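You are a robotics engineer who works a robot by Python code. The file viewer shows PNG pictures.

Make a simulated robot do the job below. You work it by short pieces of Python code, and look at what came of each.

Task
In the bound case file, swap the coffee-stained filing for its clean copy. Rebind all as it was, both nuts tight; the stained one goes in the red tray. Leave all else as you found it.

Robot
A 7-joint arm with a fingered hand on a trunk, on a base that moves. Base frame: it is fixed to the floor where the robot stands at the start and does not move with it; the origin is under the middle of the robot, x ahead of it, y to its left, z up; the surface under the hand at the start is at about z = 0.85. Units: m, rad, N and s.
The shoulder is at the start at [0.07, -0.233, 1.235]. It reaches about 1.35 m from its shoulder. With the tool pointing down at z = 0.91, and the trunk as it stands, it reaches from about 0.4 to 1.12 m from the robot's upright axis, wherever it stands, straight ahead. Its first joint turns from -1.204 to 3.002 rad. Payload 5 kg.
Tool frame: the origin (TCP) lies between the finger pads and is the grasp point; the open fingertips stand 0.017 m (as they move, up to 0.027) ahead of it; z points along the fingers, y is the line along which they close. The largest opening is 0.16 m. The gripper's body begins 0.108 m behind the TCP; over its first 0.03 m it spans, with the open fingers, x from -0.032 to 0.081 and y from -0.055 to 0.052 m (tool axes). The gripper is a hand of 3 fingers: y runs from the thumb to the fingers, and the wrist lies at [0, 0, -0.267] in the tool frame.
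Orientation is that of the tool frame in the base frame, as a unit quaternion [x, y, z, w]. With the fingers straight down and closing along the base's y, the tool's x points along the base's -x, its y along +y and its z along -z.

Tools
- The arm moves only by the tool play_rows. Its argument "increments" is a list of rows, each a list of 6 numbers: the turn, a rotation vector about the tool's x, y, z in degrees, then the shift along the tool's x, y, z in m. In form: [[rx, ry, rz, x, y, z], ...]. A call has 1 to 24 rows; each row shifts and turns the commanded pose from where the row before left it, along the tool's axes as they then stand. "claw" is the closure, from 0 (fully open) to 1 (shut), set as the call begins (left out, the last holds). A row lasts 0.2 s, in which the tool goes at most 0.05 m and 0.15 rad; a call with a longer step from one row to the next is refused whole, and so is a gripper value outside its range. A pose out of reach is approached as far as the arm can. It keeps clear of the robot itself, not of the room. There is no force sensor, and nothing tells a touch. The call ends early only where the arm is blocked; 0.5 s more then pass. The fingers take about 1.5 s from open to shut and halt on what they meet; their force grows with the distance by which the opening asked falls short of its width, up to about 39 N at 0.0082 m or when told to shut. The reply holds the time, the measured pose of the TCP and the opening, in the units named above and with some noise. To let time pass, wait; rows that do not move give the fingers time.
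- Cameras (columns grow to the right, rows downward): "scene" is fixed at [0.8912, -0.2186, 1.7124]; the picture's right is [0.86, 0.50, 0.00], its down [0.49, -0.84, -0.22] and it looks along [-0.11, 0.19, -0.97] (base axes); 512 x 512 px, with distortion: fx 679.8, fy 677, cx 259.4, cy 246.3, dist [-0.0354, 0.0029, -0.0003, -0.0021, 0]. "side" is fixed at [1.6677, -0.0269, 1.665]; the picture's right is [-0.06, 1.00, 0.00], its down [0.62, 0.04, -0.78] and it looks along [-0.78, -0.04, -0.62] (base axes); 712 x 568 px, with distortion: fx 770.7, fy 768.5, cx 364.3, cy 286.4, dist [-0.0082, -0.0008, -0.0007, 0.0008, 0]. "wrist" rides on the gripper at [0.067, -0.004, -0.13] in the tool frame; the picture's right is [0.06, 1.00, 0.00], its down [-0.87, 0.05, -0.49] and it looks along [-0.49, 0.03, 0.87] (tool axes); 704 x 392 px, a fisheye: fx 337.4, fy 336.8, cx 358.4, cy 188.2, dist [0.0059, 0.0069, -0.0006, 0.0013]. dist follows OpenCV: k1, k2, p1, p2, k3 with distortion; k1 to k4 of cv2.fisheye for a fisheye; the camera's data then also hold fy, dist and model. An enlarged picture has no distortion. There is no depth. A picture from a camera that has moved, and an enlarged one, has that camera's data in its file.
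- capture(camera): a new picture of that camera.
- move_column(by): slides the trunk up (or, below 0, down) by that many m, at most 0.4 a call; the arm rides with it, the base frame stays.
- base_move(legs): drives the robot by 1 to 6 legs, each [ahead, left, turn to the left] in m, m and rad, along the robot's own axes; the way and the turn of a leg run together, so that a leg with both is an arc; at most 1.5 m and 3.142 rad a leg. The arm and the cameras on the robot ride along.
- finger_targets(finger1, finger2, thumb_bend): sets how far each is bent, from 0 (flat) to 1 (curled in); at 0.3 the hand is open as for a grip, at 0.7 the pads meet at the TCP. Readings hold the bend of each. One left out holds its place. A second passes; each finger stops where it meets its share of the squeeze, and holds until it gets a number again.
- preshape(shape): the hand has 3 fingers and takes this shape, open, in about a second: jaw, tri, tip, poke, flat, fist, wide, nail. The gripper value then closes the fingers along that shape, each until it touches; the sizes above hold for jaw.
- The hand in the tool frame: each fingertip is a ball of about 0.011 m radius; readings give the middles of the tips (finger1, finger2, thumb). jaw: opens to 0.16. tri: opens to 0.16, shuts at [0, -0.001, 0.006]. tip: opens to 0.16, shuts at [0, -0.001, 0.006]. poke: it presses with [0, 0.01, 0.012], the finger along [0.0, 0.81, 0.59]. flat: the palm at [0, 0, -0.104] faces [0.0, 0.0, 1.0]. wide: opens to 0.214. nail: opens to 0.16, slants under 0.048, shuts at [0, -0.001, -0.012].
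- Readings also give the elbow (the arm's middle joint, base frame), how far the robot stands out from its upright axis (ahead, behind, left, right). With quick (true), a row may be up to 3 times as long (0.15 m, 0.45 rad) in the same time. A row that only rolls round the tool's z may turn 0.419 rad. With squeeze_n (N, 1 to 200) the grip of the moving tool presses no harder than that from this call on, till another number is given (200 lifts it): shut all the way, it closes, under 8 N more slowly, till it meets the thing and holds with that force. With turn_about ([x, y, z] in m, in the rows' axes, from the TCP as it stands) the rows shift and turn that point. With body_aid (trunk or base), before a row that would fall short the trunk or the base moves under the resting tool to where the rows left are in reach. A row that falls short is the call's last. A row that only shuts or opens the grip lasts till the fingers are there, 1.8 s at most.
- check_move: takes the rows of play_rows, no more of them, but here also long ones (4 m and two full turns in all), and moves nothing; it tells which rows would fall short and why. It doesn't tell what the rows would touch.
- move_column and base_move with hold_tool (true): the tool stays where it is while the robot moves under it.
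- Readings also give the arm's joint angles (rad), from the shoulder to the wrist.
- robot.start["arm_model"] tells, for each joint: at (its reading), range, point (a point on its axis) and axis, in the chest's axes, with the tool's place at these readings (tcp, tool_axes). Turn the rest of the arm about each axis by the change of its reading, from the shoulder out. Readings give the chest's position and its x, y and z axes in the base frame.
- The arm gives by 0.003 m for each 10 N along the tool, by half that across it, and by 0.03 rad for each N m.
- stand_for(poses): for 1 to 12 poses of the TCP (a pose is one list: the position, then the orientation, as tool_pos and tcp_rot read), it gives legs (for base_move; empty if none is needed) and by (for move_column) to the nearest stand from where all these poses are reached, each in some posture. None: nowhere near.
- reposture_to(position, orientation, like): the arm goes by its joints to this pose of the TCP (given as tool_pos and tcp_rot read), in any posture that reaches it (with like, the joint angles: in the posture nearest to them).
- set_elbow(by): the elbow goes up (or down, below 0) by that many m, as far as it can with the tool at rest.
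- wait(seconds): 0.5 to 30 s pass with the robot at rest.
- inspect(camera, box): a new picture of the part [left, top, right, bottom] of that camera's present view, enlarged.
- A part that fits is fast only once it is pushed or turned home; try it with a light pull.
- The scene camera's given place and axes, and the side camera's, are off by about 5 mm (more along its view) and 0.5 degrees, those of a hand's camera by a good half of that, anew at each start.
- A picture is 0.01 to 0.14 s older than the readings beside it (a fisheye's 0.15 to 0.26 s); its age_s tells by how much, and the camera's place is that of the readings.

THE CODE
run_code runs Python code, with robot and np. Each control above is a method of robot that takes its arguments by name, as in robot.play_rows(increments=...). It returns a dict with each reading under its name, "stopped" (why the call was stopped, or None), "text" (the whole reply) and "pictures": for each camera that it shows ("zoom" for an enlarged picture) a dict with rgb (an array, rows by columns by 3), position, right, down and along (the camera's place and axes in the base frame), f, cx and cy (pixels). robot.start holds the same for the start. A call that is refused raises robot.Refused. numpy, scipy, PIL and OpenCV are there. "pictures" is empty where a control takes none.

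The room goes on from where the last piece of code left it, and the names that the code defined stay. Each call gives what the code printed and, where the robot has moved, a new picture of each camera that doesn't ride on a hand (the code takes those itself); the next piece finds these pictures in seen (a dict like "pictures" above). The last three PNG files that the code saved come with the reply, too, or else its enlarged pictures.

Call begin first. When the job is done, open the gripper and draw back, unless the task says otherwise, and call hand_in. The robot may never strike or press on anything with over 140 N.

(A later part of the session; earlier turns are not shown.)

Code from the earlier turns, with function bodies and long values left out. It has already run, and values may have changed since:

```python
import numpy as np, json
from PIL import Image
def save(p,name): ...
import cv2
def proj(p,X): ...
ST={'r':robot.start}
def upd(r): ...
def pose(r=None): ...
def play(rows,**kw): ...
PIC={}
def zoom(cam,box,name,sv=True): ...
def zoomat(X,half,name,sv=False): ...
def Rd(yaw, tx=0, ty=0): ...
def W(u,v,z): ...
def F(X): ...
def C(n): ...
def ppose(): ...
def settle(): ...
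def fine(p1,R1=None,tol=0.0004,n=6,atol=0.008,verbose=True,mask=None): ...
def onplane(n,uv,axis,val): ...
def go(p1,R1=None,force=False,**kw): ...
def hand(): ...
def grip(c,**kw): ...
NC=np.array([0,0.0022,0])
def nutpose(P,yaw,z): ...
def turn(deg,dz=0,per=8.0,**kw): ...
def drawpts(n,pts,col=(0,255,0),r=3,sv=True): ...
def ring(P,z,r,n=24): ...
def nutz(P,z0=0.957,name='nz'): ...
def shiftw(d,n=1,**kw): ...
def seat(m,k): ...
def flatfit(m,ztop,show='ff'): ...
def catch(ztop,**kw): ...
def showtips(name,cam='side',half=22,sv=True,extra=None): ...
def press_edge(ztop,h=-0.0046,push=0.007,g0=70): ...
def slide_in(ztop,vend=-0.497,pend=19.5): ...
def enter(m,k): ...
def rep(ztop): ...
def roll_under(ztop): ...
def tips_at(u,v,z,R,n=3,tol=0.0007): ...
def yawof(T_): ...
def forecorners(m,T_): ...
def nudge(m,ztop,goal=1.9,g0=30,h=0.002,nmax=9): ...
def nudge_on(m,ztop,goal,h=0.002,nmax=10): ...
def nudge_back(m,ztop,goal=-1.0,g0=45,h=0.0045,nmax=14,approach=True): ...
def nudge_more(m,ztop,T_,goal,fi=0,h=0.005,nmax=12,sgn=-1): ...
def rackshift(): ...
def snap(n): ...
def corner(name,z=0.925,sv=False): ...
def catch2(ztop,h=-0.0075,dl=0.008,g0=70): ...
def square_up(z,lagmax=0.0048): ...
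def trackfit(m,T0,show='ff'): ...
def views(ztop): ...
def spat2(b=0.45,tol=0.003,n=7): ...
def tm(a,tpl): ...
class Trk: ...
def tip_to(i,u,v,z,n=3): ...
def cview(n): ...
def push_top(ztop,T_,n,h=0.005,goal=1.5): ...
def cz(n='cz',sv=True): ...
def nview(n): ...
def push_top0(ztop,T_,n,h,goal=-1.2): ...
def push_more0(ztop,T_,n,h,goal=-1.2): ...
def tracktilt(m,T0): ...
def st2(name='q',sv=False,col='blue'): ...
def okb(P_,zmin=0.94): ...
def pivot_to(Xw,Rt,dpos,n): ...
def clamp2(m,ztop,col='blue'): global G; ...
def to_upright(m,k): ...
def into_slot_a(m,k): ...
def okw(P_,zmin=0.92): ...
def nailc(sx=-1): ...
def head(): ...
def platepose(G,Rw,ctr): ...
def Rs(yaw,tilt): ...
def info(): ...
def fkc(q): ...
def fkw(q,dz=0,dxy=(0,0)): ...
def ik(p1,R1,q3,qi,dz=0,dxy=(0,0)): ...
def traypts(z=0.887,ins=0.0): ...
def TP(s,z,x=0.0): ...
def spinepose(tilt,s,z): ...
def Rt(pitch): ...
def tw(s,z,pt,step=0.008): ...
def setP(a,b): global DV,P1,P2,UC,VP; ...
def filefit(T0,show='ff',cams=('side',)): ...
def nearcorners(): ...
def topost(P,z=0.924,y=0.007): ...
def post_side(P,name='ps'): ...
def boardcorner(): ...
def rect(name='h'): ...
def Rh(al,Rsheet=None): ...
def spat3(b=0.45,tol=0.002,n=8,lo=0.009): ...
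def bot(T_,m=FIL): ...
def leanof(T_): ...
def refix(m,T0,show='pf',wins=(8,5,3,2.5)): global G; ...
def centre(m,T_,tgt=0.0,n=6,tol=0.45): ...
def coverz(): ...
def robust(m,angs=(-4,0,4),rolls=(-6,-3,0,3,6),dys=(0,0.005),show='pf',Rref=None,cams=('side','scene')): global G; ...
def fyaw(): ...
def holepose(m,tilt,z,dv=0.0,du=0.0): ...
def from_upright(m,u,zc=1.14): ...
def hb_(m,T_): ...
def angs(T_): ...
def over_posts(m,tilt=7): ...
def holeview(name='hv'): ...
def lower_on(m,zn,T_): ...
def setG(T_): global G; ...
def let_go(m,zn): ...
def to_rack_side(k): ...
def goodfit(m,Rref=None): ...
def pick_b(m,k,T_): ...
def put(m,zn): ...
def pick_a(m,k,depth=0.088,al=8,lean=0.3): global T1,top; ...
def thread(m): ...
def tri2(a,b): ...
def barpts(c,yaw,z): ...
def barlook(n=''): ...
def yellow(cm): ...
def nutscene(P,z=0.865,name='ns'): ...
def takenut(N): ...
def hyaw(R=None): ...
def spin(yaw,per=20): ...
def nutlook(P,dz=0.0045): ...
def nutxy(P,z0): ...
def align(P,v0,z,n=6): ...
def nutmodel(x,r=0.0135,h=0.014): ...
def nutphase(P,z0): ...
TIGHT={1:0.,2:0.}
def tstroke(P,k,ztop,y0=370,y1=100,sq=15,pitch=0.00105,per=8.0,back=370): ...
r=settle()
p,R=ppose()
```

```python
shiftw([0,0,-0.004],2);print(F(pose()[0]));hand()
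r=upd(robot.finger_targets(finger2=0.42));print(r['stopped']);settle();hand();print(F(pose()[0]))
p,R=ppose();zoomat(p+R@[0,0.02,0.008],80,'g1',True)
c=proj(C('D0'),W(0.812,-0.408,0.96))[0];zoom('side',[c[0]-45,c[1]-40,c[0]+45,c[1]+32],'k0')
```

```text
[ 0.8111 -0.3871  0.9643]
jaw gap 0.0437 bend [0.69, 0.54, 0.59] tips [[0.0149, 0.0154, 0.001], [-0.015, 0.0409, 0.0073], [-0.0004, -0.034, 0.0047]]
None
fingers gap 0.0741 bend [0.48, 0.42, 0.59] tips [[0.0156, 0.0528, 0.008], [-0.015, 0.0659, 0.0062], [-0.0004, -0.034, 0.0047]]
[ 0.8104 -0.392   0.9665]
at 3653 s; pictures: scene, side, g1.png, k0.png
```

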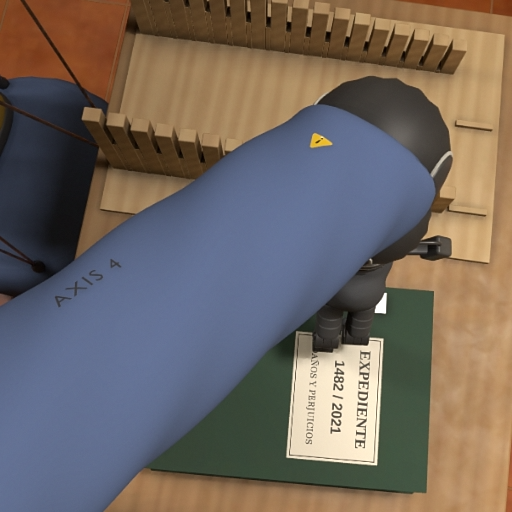

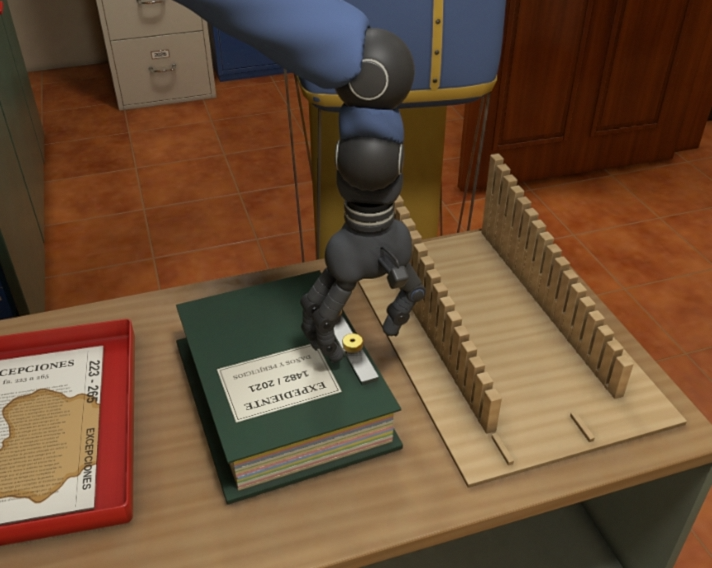

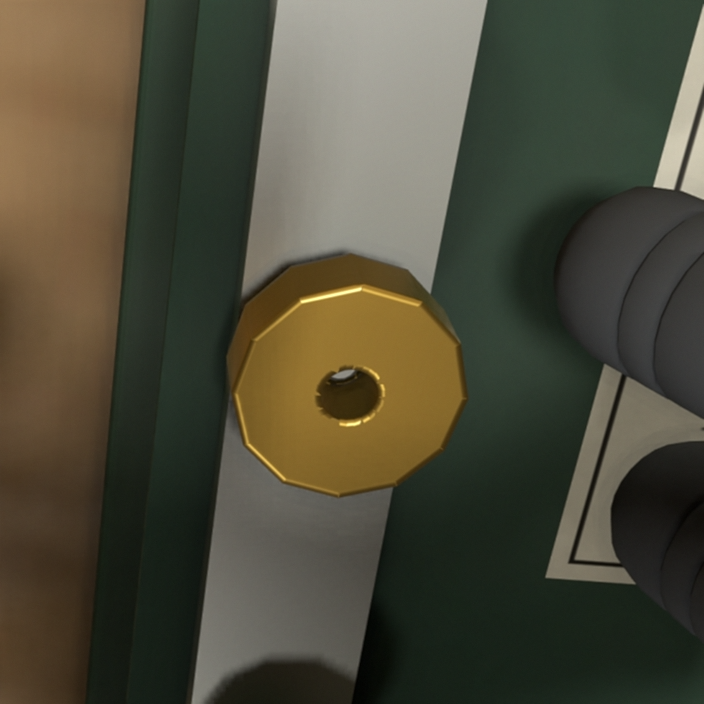

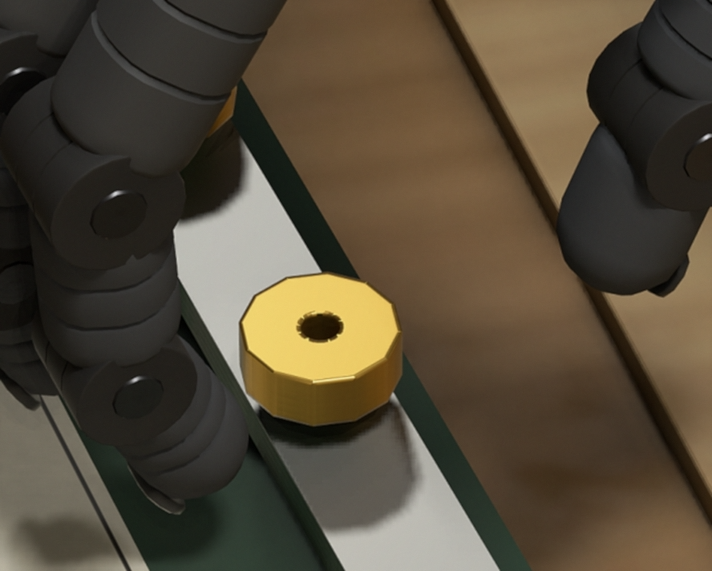

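```python
shiftw([0,0,0.05],5);info()
upd(robot.preshape(shape='jaw'));grip(0.72)
ST['yaw']=365;spin(180,12);settle();info()
go(W(0.60,-0.68,1.06),Rd(180))
print(robot.start['arm_model'])
c=proj(C('S0'),W(0.77,-0.417,0.955))[0];zoom('scene',[c[0]-70,c[1]-70,c[0]+70,c[1]+70],'g2')
```

```text
tool [ 0.81   -0.3906  1.0166] q [2.039, 0.543, -2.149, 1.885, -1.145, 0.274, -2.114] elbow [ 0.5311 -0.6805  1.5367] gap 0.0741
jaw gap 0.045 bend [0.59, 0.59, 0.59] tips [[0.0149, 0.0332, 0.0062], [-0.0154, 0.033, 0.0058], [-0.0002, -0.0348, 0.0053]]
tool [ 0.8089 -0.3917  1.0156] q [1.979, 0.572, -2.054, 1.88, -1.23, 0.243, 1.096] elbow [ 0.5364 -0.6968  1.5068] gap 0.045
t 3665.5 at [ 0.5982 -0.6806  1.0618] err [ 1.8  0.6 -1.8] deg [0.   0.   0.13] q [2.295, 1.213, -2.236, 2.135, -1.464, 0.208, 0.681] gap 0.045
{'at': [2.09527, 0.32201, -1.73887, 1.80275, -1.46119, 0.47979, 1.46503], 'range': [[-1.15192, 2.96706], [-0.40143, 2.56563], [-2.56563, 2.56563], [0.03491, 2.51327], [-1.46608, 1.46608], [-2.00713, 2.00713], [-3.00197, 3.00197]], 'point': [[0.0643, -0.1424, 0.0012], [0.0643, -0.2303, 0.0014], [0.2022, -0.2835, 0.0822], [0.5375, -0.3722, 0.2711], [0.6368, 0.0411, 0.2465], [0.6808, 0.0362, 0.1633], [0.6812, 0.036, 0.1083]], 'axis': [[0.0, -1.0, 0.0023], [0.5048, -0.002, -0.8633], [0.8189, -0.3154, 0.4795], [-0.4519, 0.1608, 0.8774], [0.8783, -0.092, 0.4692], [0.1058, 0.9944, -0.003], [0.0082, -0.0039, -1.0]], 'slides': [False, False, False, False, False, False, False], 'tcp': [0.6829, 0.0352, -0.1034], 'tool_axes': [[-1.0, 0.0002, -0.0082], [0.0002, 1.0, -0.0039], [0.0082, -0.0039, -1.0]]}
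at 3665 s; pictures: scene, side, g2.png
```

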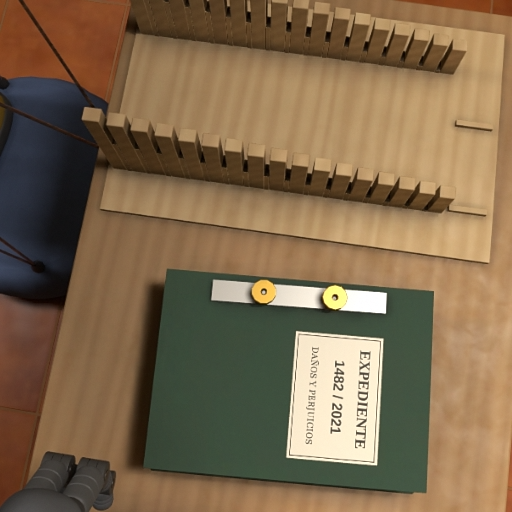

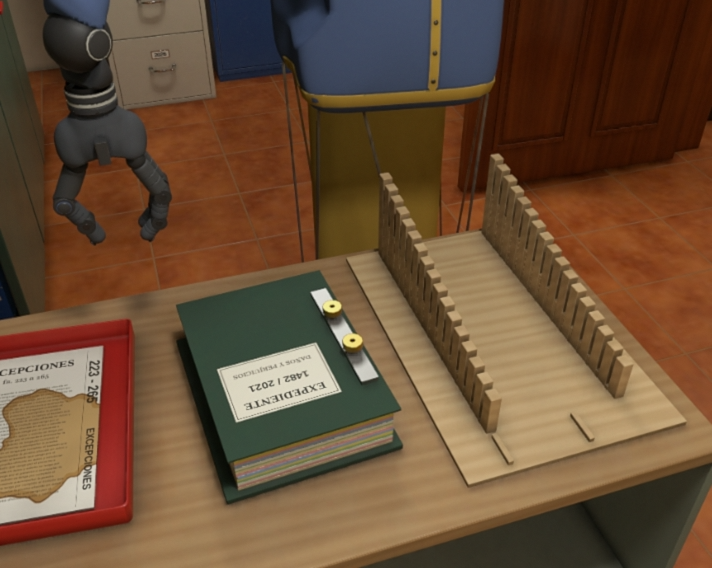

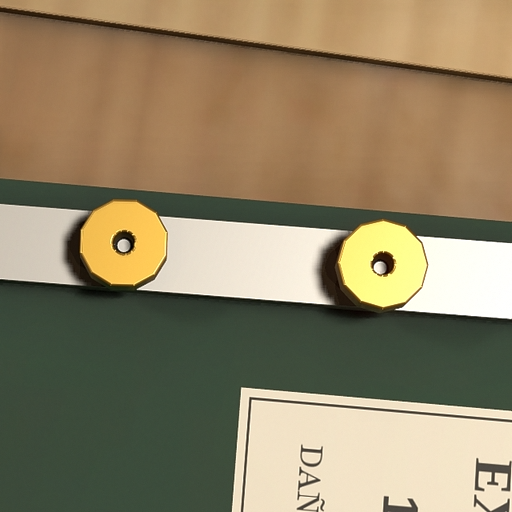

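```python
def nuts(g1,g2,z1=0.955,z2=0.957):
    out=[];ims=[]
    for g,z in((g1,z1),(g2,z2)):
        c=proj(C('S0'),W(g[0],g[1],z))[0];zoom('scene',[c[0]-24,c[1]-24,c[0]+24,c[1]+24],'ns',False);cm=C('ns')
        a=np.asarray(cm['rgb']).astype(float);m=((a[...,0]>170)&(a[...,0]-a[...,2]>70)).astype(np.uint8)
        m=cv2.morphologyEx(m,cv2.MORPH_OPEN,np.ones((5,5),np.uint8));cs,h=cv2.findContours(m,cv2.RETR_EXTERNAL,cv2.CHAIN_APPROX_NONE)
        cc=max([c_ for c_ in cs if cv2.pointPolygonTest(c_,(256,256),False)>0] or cs,key=cv2.contourArea);e=cv2.fitEllipse(cc)
        X=onplane('ns',e[0],2,z)
        for k in range(2):
            Y=nutz(X[:2],z) if k==0 else Y
            z=Y[2];X=onplane('ns',e[0],2,z)
        Y=nutz(X[:2],z)
        print('scene',X,np.round(e[1]),'side',Y);out.append(np.array([X[0],X[1],Y[2]]));ims.append(drawpts('ns',ring(X,X[2],0.0135,12),r=2,sv=False))
    Image.fromarray(np.hstack(ims).astype(np.uint8)).save('ns.png');return out
print(onplane('g2',(124,243),2,0.955),onplane('g2',(383,265),2,0.957))
NN=nuts(onplane('g2',(124,243),2,0.955),onplane('g2',(383,265),2,0.957));print(NN)
```

```text
[ 0.7291 -0.4192  0.955 ] [ 0.8088 -0.4145  0.957 ]
nut top [ 0.729  -0.419   0.9549] [35.7 61.7]
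nut top [ 0.729  -0.419   0.9549] [35.7 61.7]
scene [ 0.729  -0.4191  0.9549] [243. 253.] side [ 0.729  -0.419   0.9549]
nut top [ 0.8088 -0.4139  0.9575] [41.2 64. ]
nut top [ 0.8087 -0.4139  0.9574] [41.2 64. ]
scene [ 0.8087 -0.4142  0.9575] [244. 256.] side [ 0.8087 -0.4139  0.9574]
[array([ 0.729 , -0.4191,  0.9549]), array([ 0.8087, -0.4142,  0.9574])]
at 3665 s; pictures: ns.png
```

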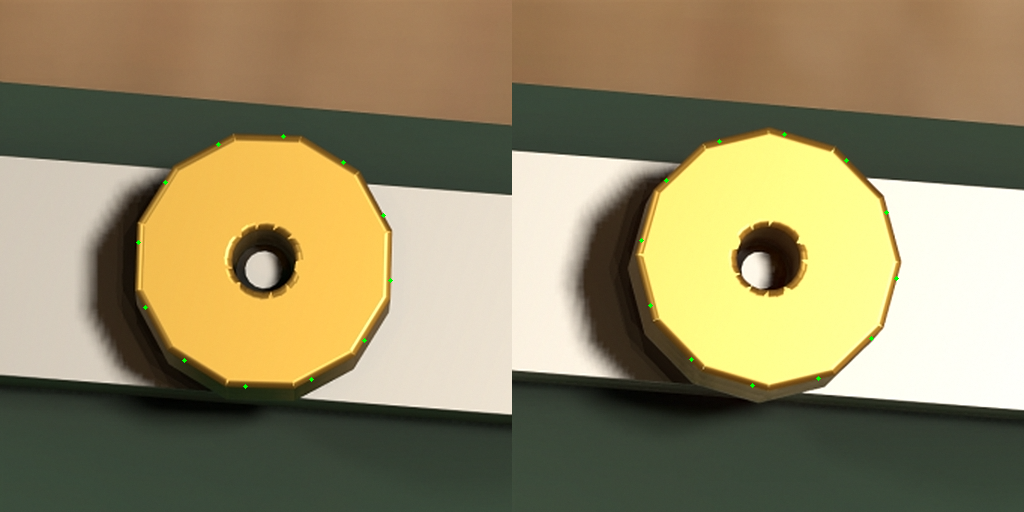

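```python
P1=NN[0][:2].copy();P2=NN[1][:2].copy();zt1=NN[0][2];zt2=NN[1][2]
def ts2(P,k,ztop,deg=240,y0=365,sq=15,pitch=0.001,per=8.0,zg=None,seg=80,meas=True):
    zg=zg or max(0.9590,ztop+0.002)
    if abs(ST['yaw']-y0)>1:spin(y0,12);settle()
    go(*nutpose(P,y0,zg+0.018),verbose=False)
    p,R=nutpose(P,y0,zg);go(p,R,step=0.006,verbose=False);fine(p,R,tol=0.0006,n=3,verbose=False)
    play([[0,0,0,0,0,0]],claw=1.0,squeeze_n=sq);settle();log=[(round(hyaw(),1),ST['r']['finger_gap'])];done=0
    while done<deg-0.01:
        d=min(seg,deg-done);r=turn(-d,dz=-pitch*d/360,per=per);settle();done+=d
        p,R=ppose();ax=F(p+R@NC);dr=np.round((ax-[P[0],P[1],zg])*1e3,1);log.append((round(hyaw(R),1),ST['r']['finger_gap'],dr.tolist()))
        if r.get('stopped') or np.hypot(*dr[:2])>3.5 or ST['r']['finger_gap']<0.010:print('ABORT',r.get('stopped'));break
    ST['yaw']=y0-done;TIGHT[k]+=done
    print('turned',TIGHT[k],log,'q',ST['r']['joint angles'])
    play([[0,0,0,0,0,0]],claw=0.70);settle();b=ST['r']['bend']
    if max(b)>0.62:print('finger stuck',b);return None,None
    shiftw([0,0,0.02],3);spin(y0,16);settle()
    return nutphase(P,ztop-0.0003)
go(*nutpose(P2,180,1.01),verbose=False);ST['yaw']=180;spin(365,12);settle()
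X,ph=nutphase(P2,zt2)
X,ph=ts2(P2,2,zt2);save(PIC['nz'],'nz.png')
```

```text
nut top [ 0.8087 -0.414   0.9575] [42.2 65. ]
   phase 7.0 amp 0.17 mm r 12.9
turned 775.0 [(np.float64(5.0), 0.0162), (np.float64(284.9), 0.0153, [1.0, 1.6, -1.3]), (np.float64(204.9), 0.0147, [2.2, 0.4, -0.0]), (np.float64(124.9), 0.0147, [0.8, -0.2, -0.5])] q [1.859, 0.62, -2.011, 1.859, -1.255, 0.143, 2.0]
nut top [ 0.8087 -0.414   0.9569] [42.  65.7]
   phase 11.6 amp 0.17 mm r 12.9
at 3695 s; pictures: scene, side, nz.png
```

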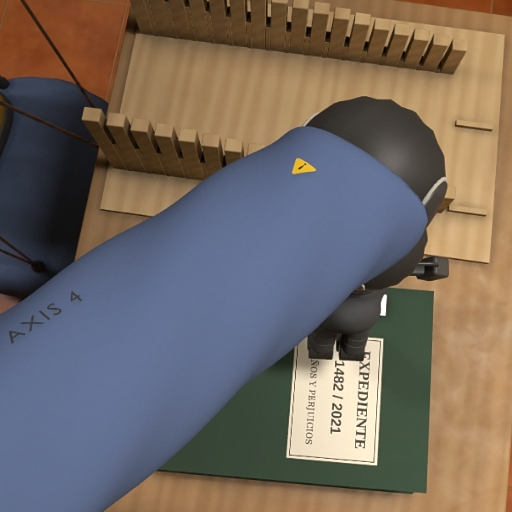

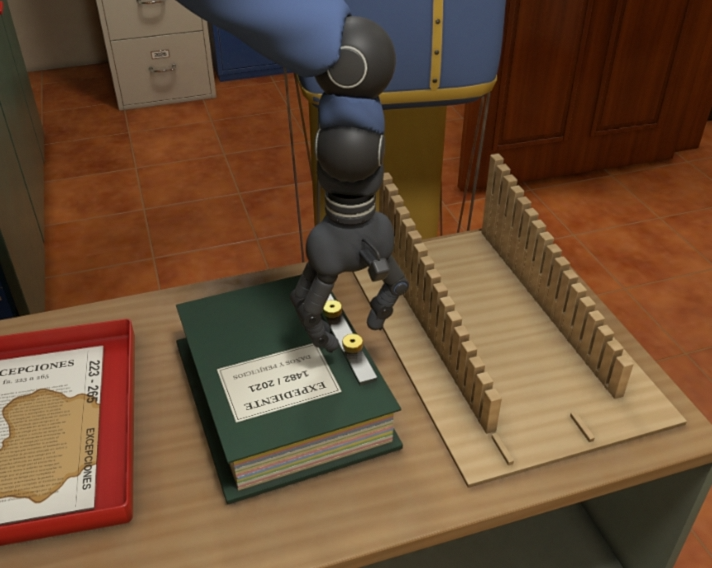

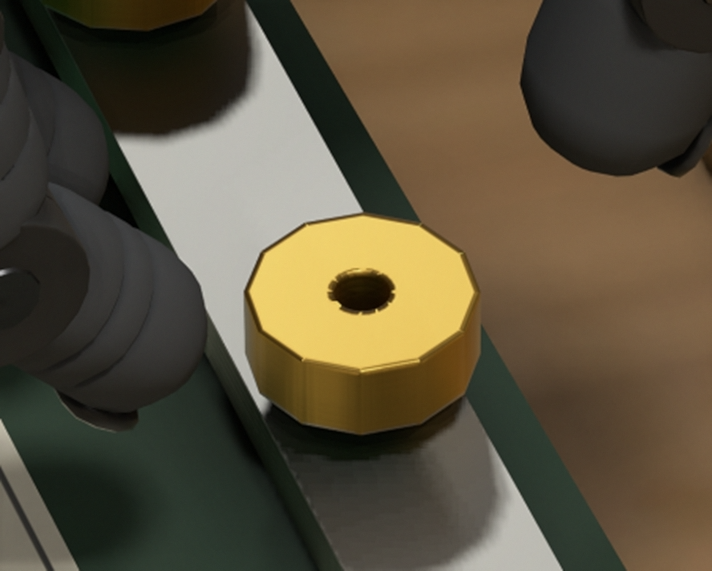

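```python
zt2=X[2]
for i in range(3):
    X,ph=ts2(P2,2,zt2)
    if X is None or abs(zt2-X[2]-0.00067)>0.0004 or abs(X[1]-P2[1])>0.001:break
    zt2=X[2]
save(PIC['nz'],'nz.png')
```

```text
ABORT None
turned 935.0 [(np.float64(5.0), 0.0154), (np.float64(292.4), 0.0155, [1.2, 1.2, 0.6]), (np.float64(204.7), 0.0151, [1.9, -3.2, 1.2])] q [1.848, 0.625, -1.995, 1.85, -1.262, 0.134, 0.593]
nut top [ 0.8087 -0.418   0.9529] [42.1 66.3]
   phase 21.9 amp 0.17 mm r 13.0
at 3715 s; pictures: scene, side, nz.png
```

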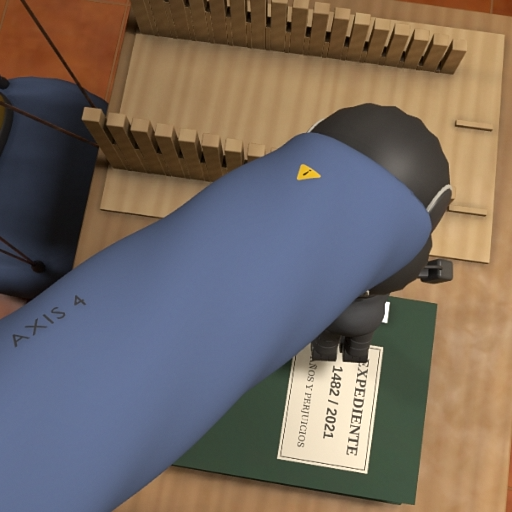

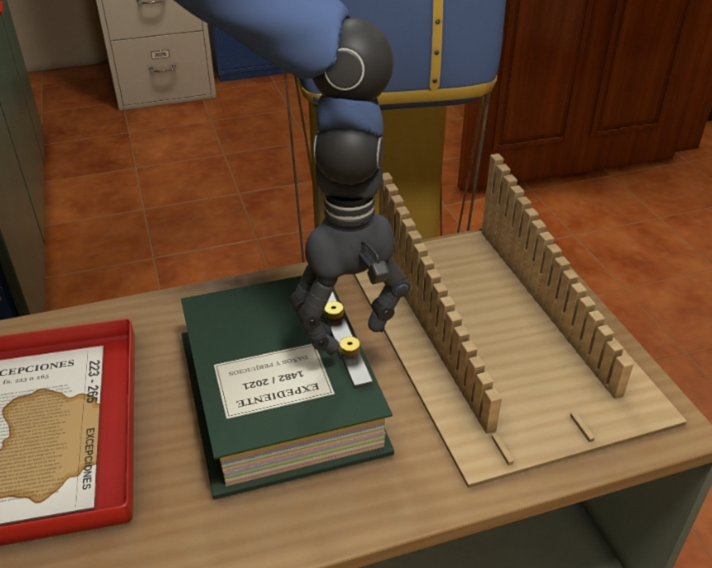

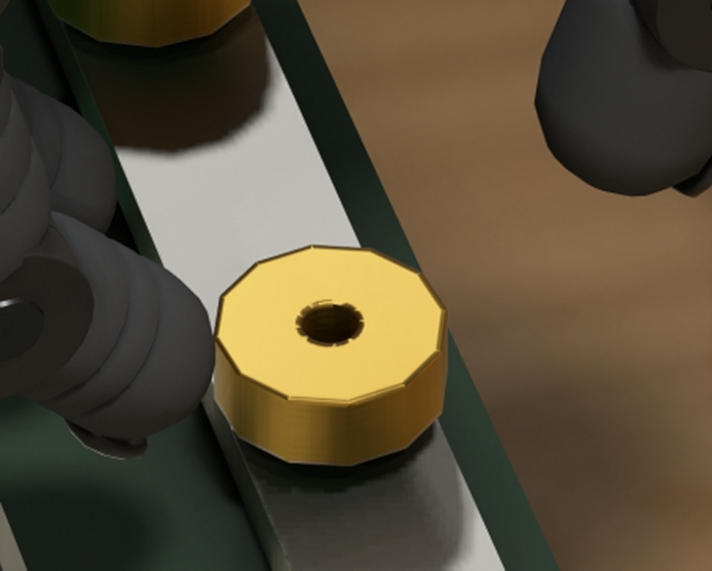

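```python
shiftw([0,0,0.03],3);spin(180,12);settle()
go(W(0.60,-0.68,1.06),Rd(180))
c=proj(C('S0'),W(0.77,-0.417,0.955))[0];zoom('scene',[c[0]-70,c[1]-70,c[0]+70,c[1]+70],'g2')
NN=nuts([0.733,-0.416],[0.813,-0.418],0.955,0.9565);print(NN,np.degrees(np.arctan2(*(NN[1]-NN[0])[1::-1])))
c=proj(C('D0'),W(*((NN[0]+NN[1])/2)))[0];zoom('side',[c[0]-45,c[1]-36,c[0]+45,c[1]+40],'g3')
```

```text
t 3723.7 at [ 0.5999 -0.6804  1.0593] err [0.1 0.4 0.7] deg [-0.2   0.16 -0.21] q [2.269, 1.222, -2.211, 2.131, -1.468, 0.197, 0.674] gap 0.0498
nut top [ 0.7325 -0.4178  0.9549] [35.9 61.8]
nut top [ 0.7325 -0.4178  0.9549] [35.9 61.9]
scene [ 0.7325 -0.4179  0.9549] [243. 254.] side [ 0.7325 -0.4178  0.9549]
nut top [ 0.8123 -0.419   0.9562] [41.  64.7]
nut top [ 0.8123 -0.419   0.9562] [41.  64.8]
scene [ 0.8123 -0.4192  0.9562] [245. 254.] side [ 0.8123 -0.419   0.9562]
[array([ 0.7325, -0.4179,  0.9549]), array([ 0.8123, -0.4192,  0.9562])] -0.9081119257627994
at 3724 s; pictures: scene, side, g2.png, ns.png, g3.png
```

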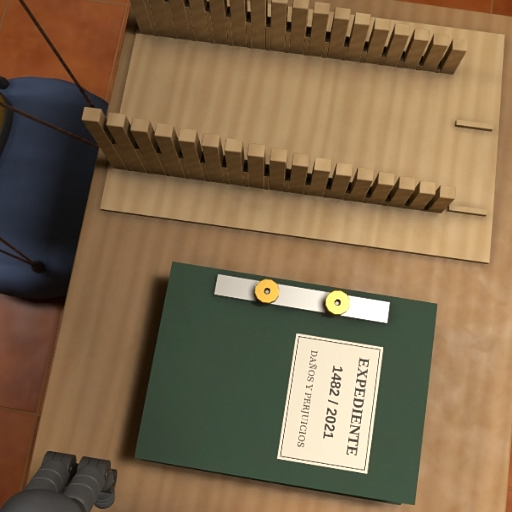

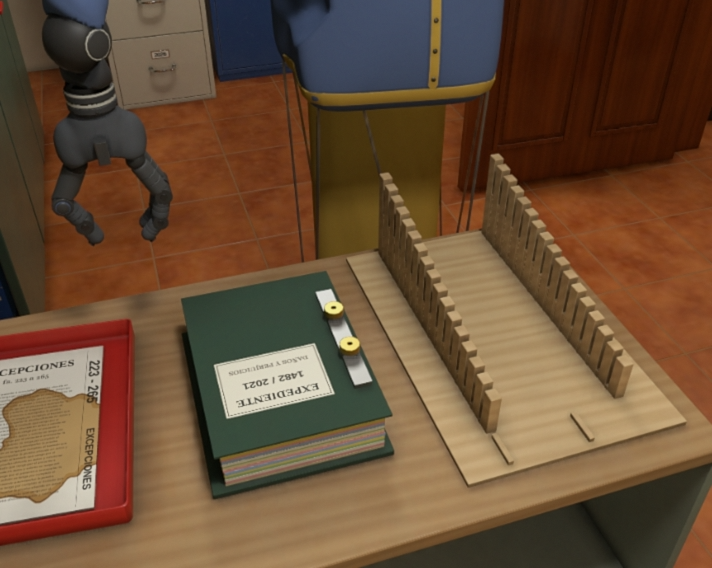

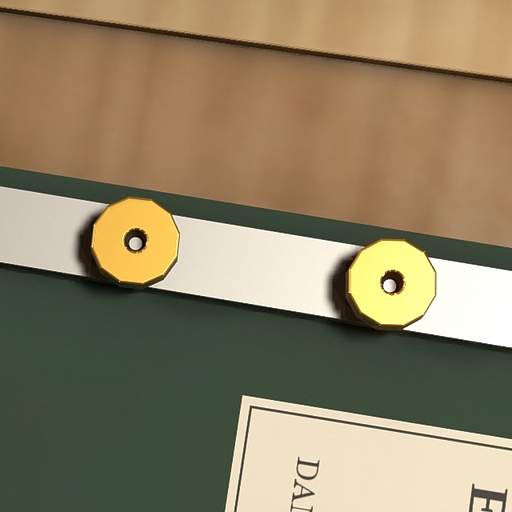

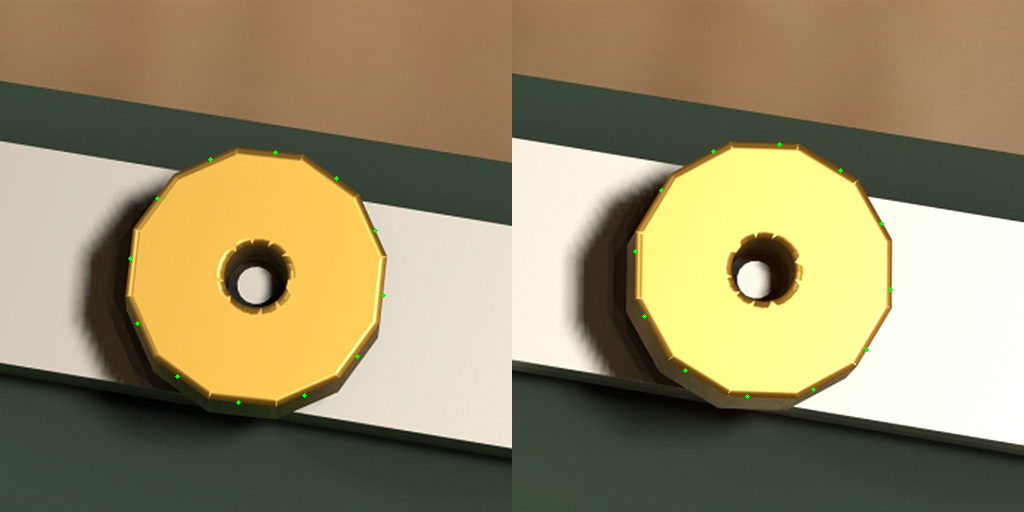

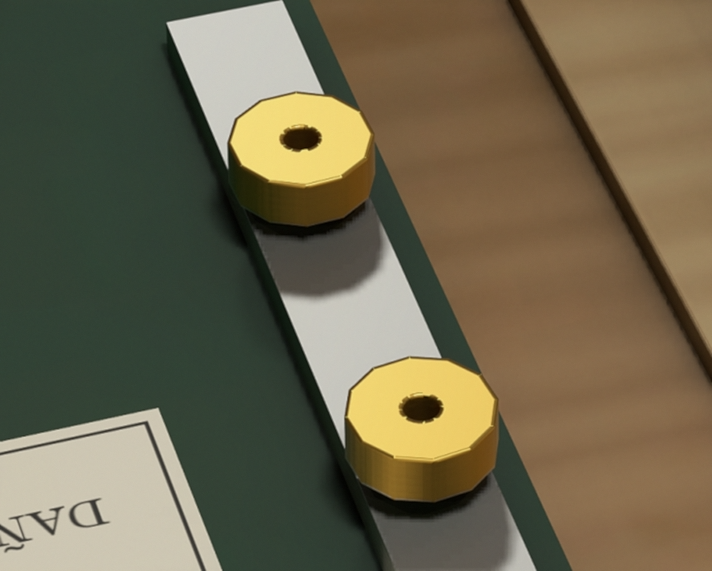

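```python
P1=NN[0][:2].copy();P2=NN[1][:2].copy();zt1=NN[0][2];zt2=NN[1][2]
go(W(P2[0]+0.043,P2[1]+0.017,1.01),Rd(180),verbose=False);ST['yaw']=180;spin(360,12);settle()
grip(0.9,squeeze_n=15)
go(W(P2[0]+0.043,P2[1]+0.017,0.967),Rd(360),step=0.01,f=True)
for i in range(12):
    shiftw([0,0,-0.001],1);print(i,F(pose()[0]),[t[2] for t in ST['r']['fingertips']],ST['r']['finger_gap'])
    if i==7:
        c=proj(C('D0'),W(P2[0]+0.043,P2[1],0.95))[0];zoom('side',[c[0]-36,c[1]-29,c[0]+36,c[1]+29],'k0')
c=proj(C('D0'),W(P2[0]+0.043,P2[1],0.95))[0];zoom('side',[c[0]-36,c[1]-29,c[0]+36,c[1]+29],'g3')
shiftw([0,0,0.025],5)
```

```text
jaw gap 0.0154 bend [0.66, 0.66, 0.66] tips [[0.0151, 0.0178, 0.0065], [-0.0154, 0.0193, 0.0071], [0.0006, -0.02, 0.0052]]
t 3738.5 at [ 0.8554 -0.4024  0.9668] err [-0.1  0.2  0.2] deg [0.04 0.07 0.11] n 4 q [1.972, 0.497, -2.197, 1.759, -1.089, 0.264, -2.096] gap 0.0155
0 [ 0.8533 -0.4028  0.9653] [0.0065, 0.0071, 0.0052] 0.0155
1 [ 0.8549 -0.402   0.9659] [0.0065, 0.0071, 0.0052] 0.0155
2 [ 0.8548 -0.4024  0.9653] [0.0065, 0.0071, 0.0052] 0.0155
3 [ 0.8544 -0.4016  0.9617] [0.0065, 0.0071, 0.0052] 0.0155
4 [ 0.8542 -0.402   0.9612] [0.0065, 0.0071, 0.0052] 0.0155
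5 [ 0.8544 -0.4024  0.9606] [0.0065, 0.0071, 0.0052] 0.0155
6 [ 0.8556 -0.4018  0.9601] [0.0065, 0.0071, 0.0052] 0.0155
7 [ 0.8553 -0.4022  0.9596] [0.0065, 0.0071, 0.0052] 0.0155
8 [ 0.8551 -0.4014  0.9586] [0.0065, 0.0059, 0.0052] 0.0156
9 [ 0.8551 -0.4027  0.9602] [0.0065, 0.0059, 0.0052] 0.0162
10 [ 0.854  -0.4025  0.9585] [0.0065, 0.0064, 0.0052] 0.0161
11 [ 0.854  -0.4026  0.9582] [0.0065, 0.0066, 0.0052] 0.0153
at 3753 s; pictures: scene, side, k0.png, g3.png
```

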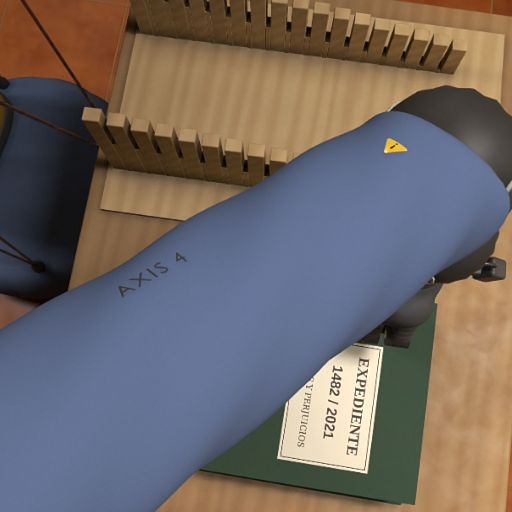

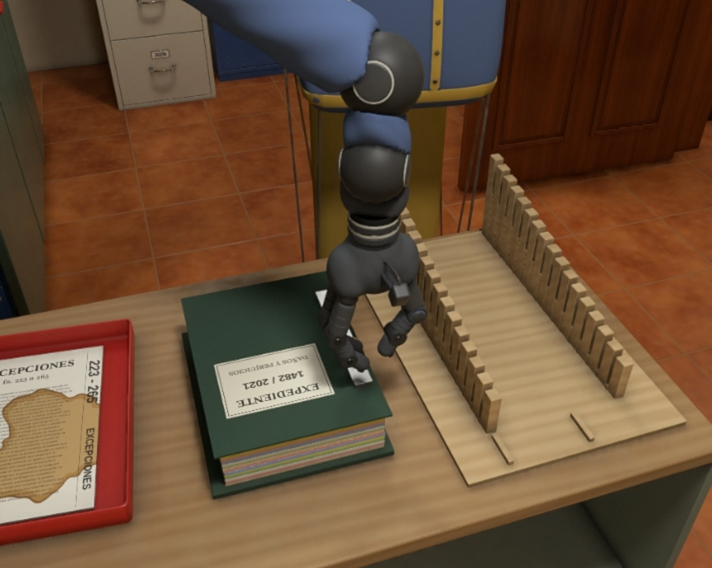

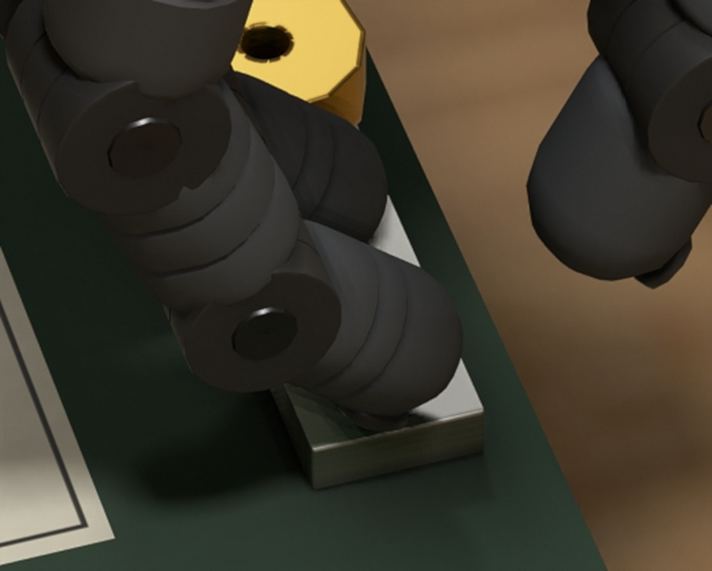

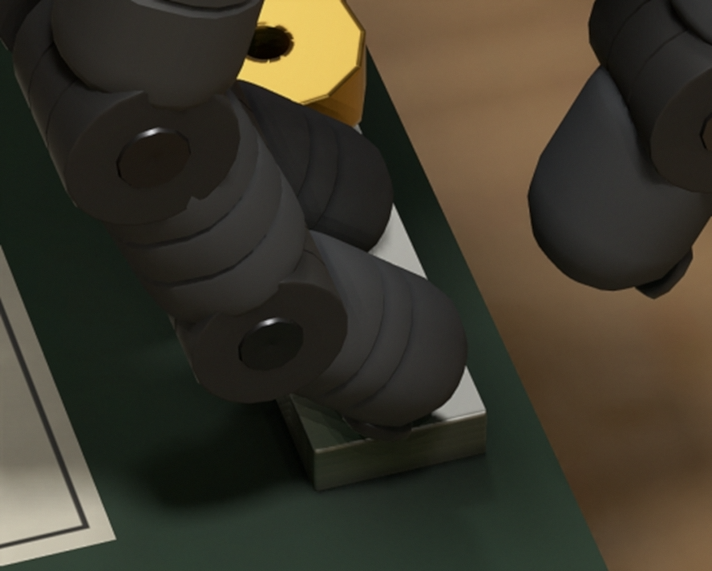

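```python
def ts3(P,k,ztop,deg=240,y0=365,sq=15,per=6.0,zg=0.9615,seg=24,lagmax=2.0,verbose=False):
    if abs(ST['yaw']-y0)>1:spin(y0,12);settle()
    go(*nutpose(P,y0,zg+0.018),verbose=False)
    p,R=nutpose(P,y0,zg);go(p,R,step=0.006,verbose=False);fine(p,R,tol=0.0005,n=5,verbose=False)
    ys=hyaw();play([[0,0,0,0,0,0]],claw=1.0,squeeze_n=sq);settle();log=[];done=0;g0=ST['r']['finger_gap']
    while done<deg-0.01:
        d=min(seg,deg-done);r=turn(-d,dz=0,per=per);settle();done+=d
        p,R=ppose();ax=F(p+R@NC);dr=np.round((ax-[P[0],P[1],zg])*1e3,1);lag=(hyaw(R)-(ys-done)+180)%360-180
        log.append((done,round(float(lag),1),ST['r']['finger_gap'],dr.tolist()))
        if verbose:print(log[-1])
        if r.get('stopped') or np.hypot(*dr[:2])>3.5 or ST['r']['finger_gap']<0.010 or lag>lagmax:print('ABORT',r.get('stopped'),log[-1]);break
        if dr[2]<-0.9:shiftw([0,0,-dr[2]*0.0008])
    ST['yaw']=y0-done;TIGHT[k]+=done
    print('turned',TIGHT[k],'gap0',g0,'lag',[l[1] for l in log],'gap',[l[2] for l in log],'dz',[l[3][2] for l in log],'dxy',log[-1][3][:2])
    play([[0,0,0,0,0,0]],claw=0.70);settle();b=ST['r']['bend']
    if max(b)>0.62:print('finger stuck',b);return None,None
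    shiftw([0,0,0.02],3);spin(y0,16);settle()
    return nutphase(P,ztop-0.0003)
grip(0.70);go(*nutpose(P2,360,0.985),verbose=False);spin(365);settle()
X,ph=nutphase(P2,zt2)
X,ph=ts3(P2,2,zt2);save(PIC['nz'],'nz.png')
```

```text
jaw gap 0.0472 bend [0.58, 0.58, 0.58] tips [[0.0147, 0.0337, 0.0057], [-0.0159, 0.0337, 0.0058], [-0.0001, -0.036, 0.0053]]
nut top [ 0.8123 -0.4191  0.9563] [42.  66.1]
   phase 21.7 amp 0.18 mm r 12.9
ABORT None (96, 0.1, 0.0168, [2.7, 3.4, -0.2])
turned 1031.0 gap0 0.0175 lag [0.2, 0.2, 0.1, 0.1] gap [0.0176, 0.0176, 0.0176, 0.0168] dz [-0.9, -1.0, -1.3, -0.2] dxy [2.7, 3.4]
nut top [ 0.8123 -0.4192  0.9561] [42.3 65.1]
   phase 20.7 amp 0.18 mm r 12.9
at 3781 s; pictures: scene, side, nz.png
```

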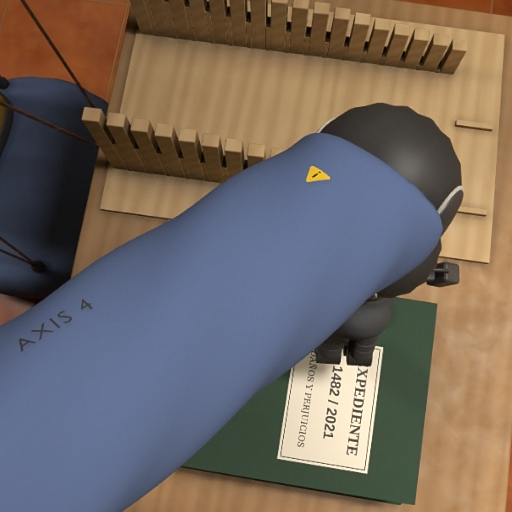

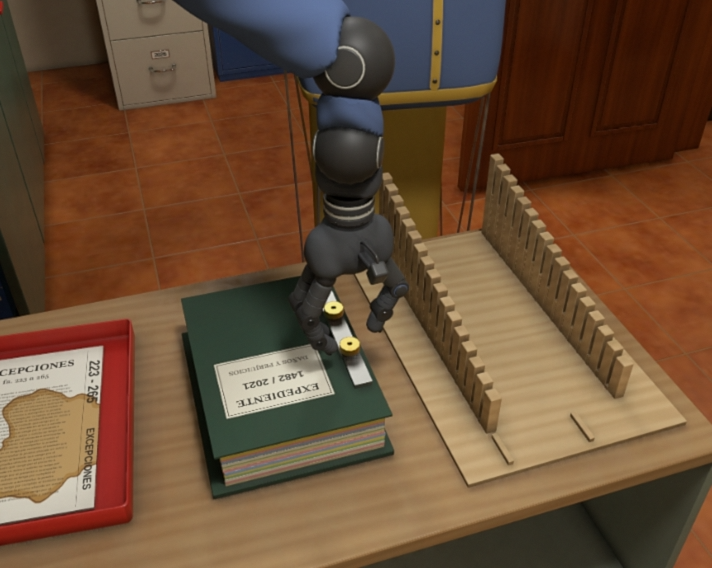

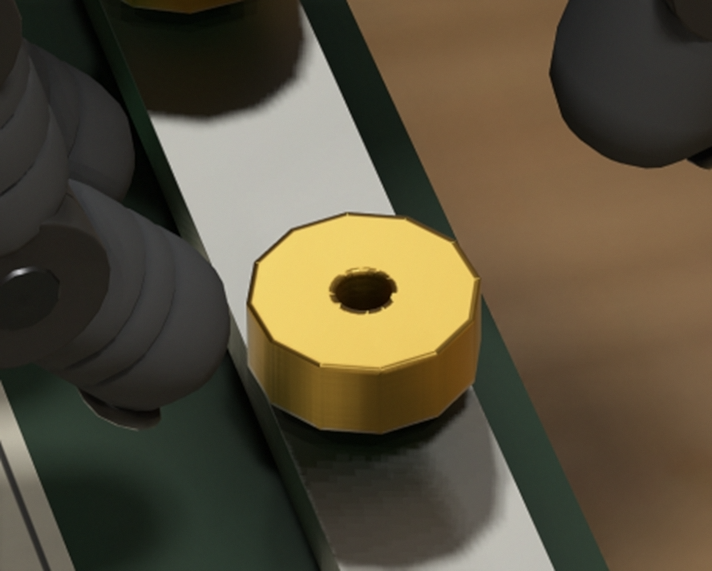

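```python
def ts3(P,k,ztop,deg=240,y0=365,sq=15,per=6.0,zg=0.9615,seg=24,lagmax=2.0,verbose=False):
    if abs(ST['yaw']-y0)>1:spin(y0,12);settle()
    go(*nutpose(P,y0,zg+0.018),verbose=False)
    p,R=nutpose(P,y0,zg);go(p,R,step=0.006,verbose=False);fine(p,R,tol=0.0005,n=5,verbose=False)
    ys=hyaw();play([[0,0,0,0,0,0]],claw=1.0,squeeze_n=sq);settle();log=[];done=0;g0=ST['r']['finger_gap']
    while done<deg-0.01:
        d=min(seg,deg-done);r=turn(-d,dz=0,per=per);settle();done+=d
        p,R=ppose();ax=F(p+R@NC);dr=np.round((ax-[P[0],P[1],zg])*1e3,1);lag=(hyaw(R)-(ys-done)+180)%360-180
        log.append((done,round(float(lag),1),ST['r']['finger_gap'],dr.tolist()))
        if verbose:print(log[-1])
        if r.get('stopped') or np.hypot(*dr[:2])>4.5 or ST['r']['finger_gap']<0.010 or lag>lagmax:print('ABORT',r.get('stopped'),log[-1]);break
        c=np.zeros(3)
        if dr[2]<-1.1:c[2]=-dr[2]*0.0005
        if np.hypot(*dr[:2])>1.6:c[:2]=-dr[:2]*0.0005
        if c.any() and done<deg:shiftw(c)
    ST['yaw']=y0-done;TIGHT[k]+=done
    print('turned',TIGHT[k],'gap0',g0,'lag',[l[1] for l in log],'gap',[l[2] for l in log],'\n  d',[l[3] for l in log])
    play([[0,0,0,0,0,0]],claw=0.70);settle();b=ST['r']['bend']
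    if max(b)>0.62:print('finger stuck',b);return None,None
    shiftw([0,0,0.02],3);spin(y0,16);settle()
    return nutphase(P,ztop-0.0003)
zt2=X[2]
X,ph=ts3(P2,2,zt2);save(PIC['nz'],'nz.png')
```

```text
turned 1271.0 gap0 0.0179 lag [0.1, 0.3, 0.1, 0.1, -0.1, 0.4, 0.3, 0.1, -0.1, -0.0] gap [0.0171, 0.0171, 0.0169, 0.017, 0.017, 0.0171, 0.0162, 0.0165, 0.0175, 0.0176] 
  d [[-1.1, -0.5, -0.3], [-0.5, 0.8, -0.6], [-0.3, 1.1, -1.4], [0.1, 0.5, -1.7], [0.9, 0.7, -0.4], [0.7, 0.5, 0.7], [1.4, -0.6, 0.0], [-0.4, -0.5, -0.4], [0.6, 0.1, -0.8], [0.8, -0.1, 0.3]]
nut top [ 0.8123 -0.4192  0.9555] [42.  65.3]
   phase 8.4 amp 0.18 mm r 13.0
at 3817 s; pictures: scene, side, nz.png
```

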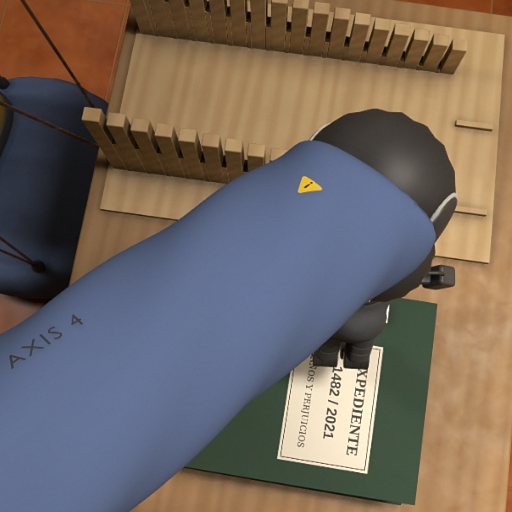

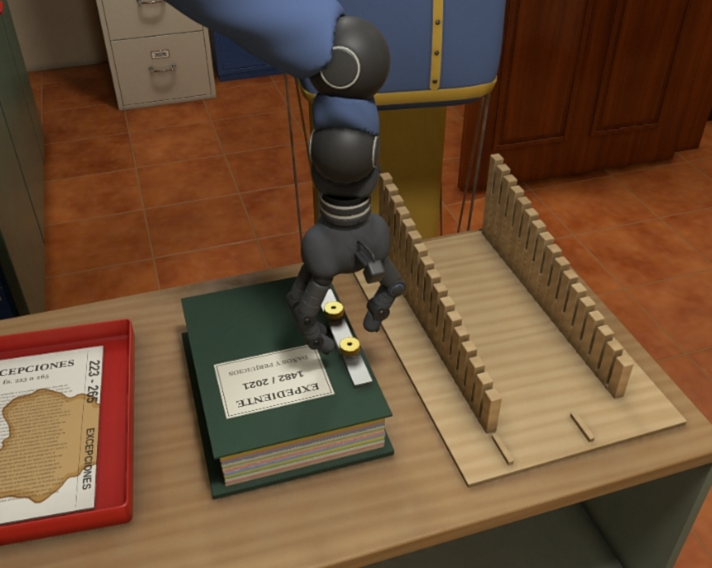

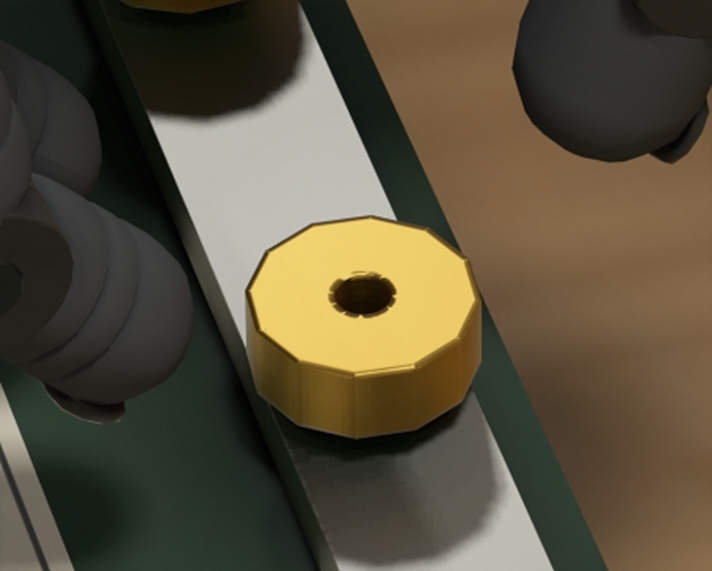

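```python
zt2=X[2]
X,ph=ts3(P2,2,zt2);save(PIC['nz'],'nz.png')
```

```text
turned 1511.0 gap0 0.019 lag [-0.3, -0.3, -0.3, -0.4, -0.4, -0.1, -0.4, -0.2, -0.3, -0.2] gap [0.0182, 0.0175, 0.017, 0.0165, 0.0177, 0.0184, 0.0182, 0.0185, 0.0176, 0.0176] 
  d [[0.4, 1.4, -1.7], [1.2, 2.7, 0.3], [0.9, 1.5, 0.4], [0.2, -0.3, 1.2], [1.7, -0.5, 2.4], [-1.3, -0.5, 3.0], [-0.3, 0.1, 1.5], [-2.1, 0.3, 2.1], [-0.7, -1.4, 2.1], [-1.1, 0.8, 3.1]]
nut top [ 0.8123 -0.4193  0.9551] [41.5 66. ]
   phase 2.6 amp 0.18 mm r 13.0
at 3856 s; pictures: scene, side, nz.png
```

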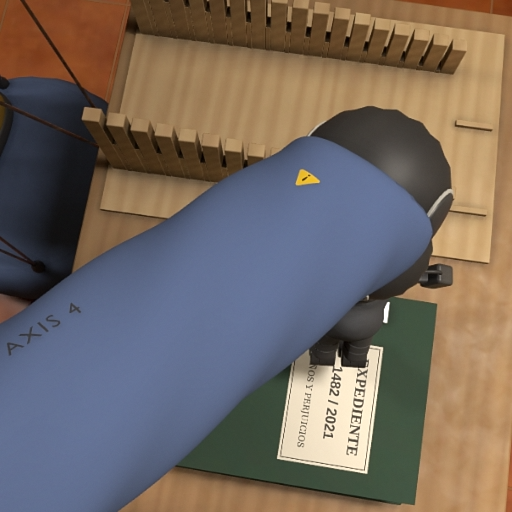

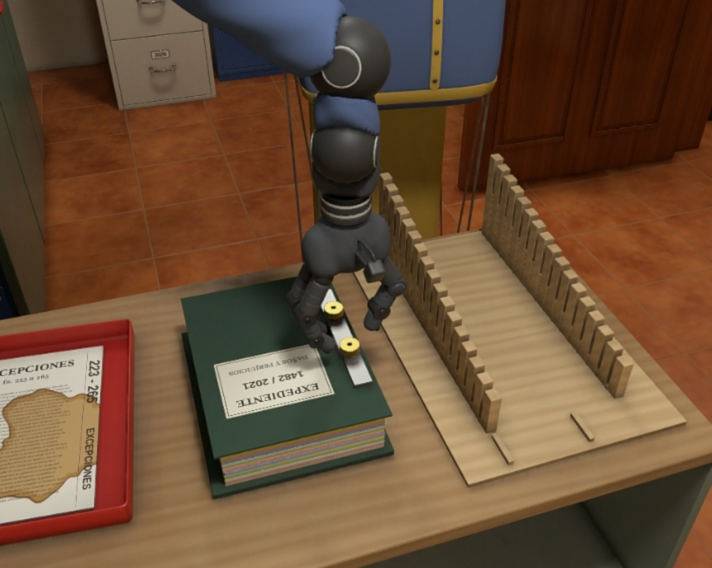

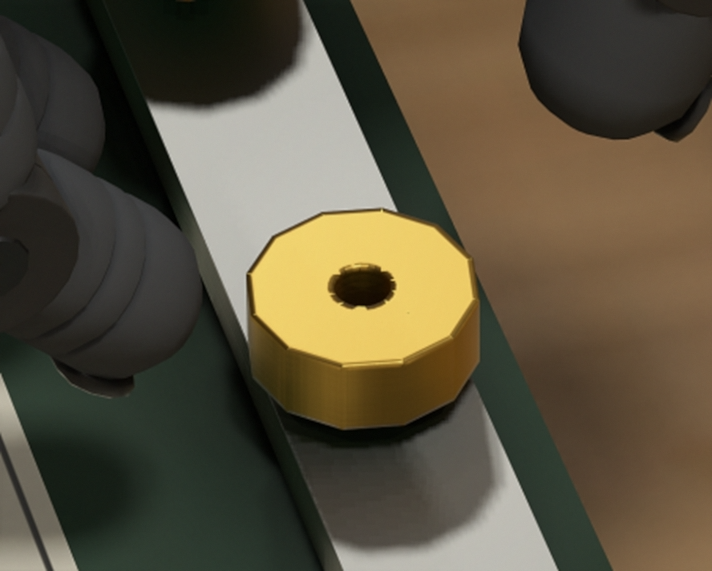

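```python
zt2=X[2]
shiftw([0,0,0.03],3)
for s in ['tip','tri','nail']:
    upd(robot.preshape(shape=s));print(s)
    for c in [0.7,0.84]: grip(c)
    p,R=ppose();zoomat(p,90,'k_'+s,True)
```

```text
tip
tip gap 0.0472 bend [0.58, 0.58, 0.58] tips [[0.0155, 0.0343, 0.0062], [-0.0145, 0.0345, 0.0073], [-0.0005, -0.036, 0.0052]]
tip gap 0.0242 bend [0.63, 0.64, 0.64] tips [[0.0152, 0.023, 0.0066], [-0.0149, 0.023, 0.0074], [0.0, -0.0249, 0.0052]]
tri
tri gap 0.0487 bend [0.58, 0.58, 0.58] tips [[0.0149, 0.0336, 0.006], [-0.0145, 0.0343, 0.0056], [0.0, -0.0356, 0.0051]]
tri gap 0.0255 bend [0.64, 0.63, 0.63] tips [[0.0145, 0.0234, 0.0054], [-0.0151, 0.0222, 0.0072], [-0.0002, -0.0237, 0.0052]]
nail
nail gap 0.0487 bend [0.62, 0.62, 0.46] tips [[0.015, 0.0337, -0.0121], [-0.0154, 0.0353, -0.0117], [-0.0001, -0.0361, -0.0129]]
nail gap 0.0252 bend [0.69, 0.69, 0.54] tips [[0.0148, 0.0229, -0.0118], [-0.0152, 0.0227, -0.0117], [-0.0006, -0.025, -0.0144]]
at 3876 s; pictures: scene, side, k_tip.png, k_tri.png, k_nail.png
```

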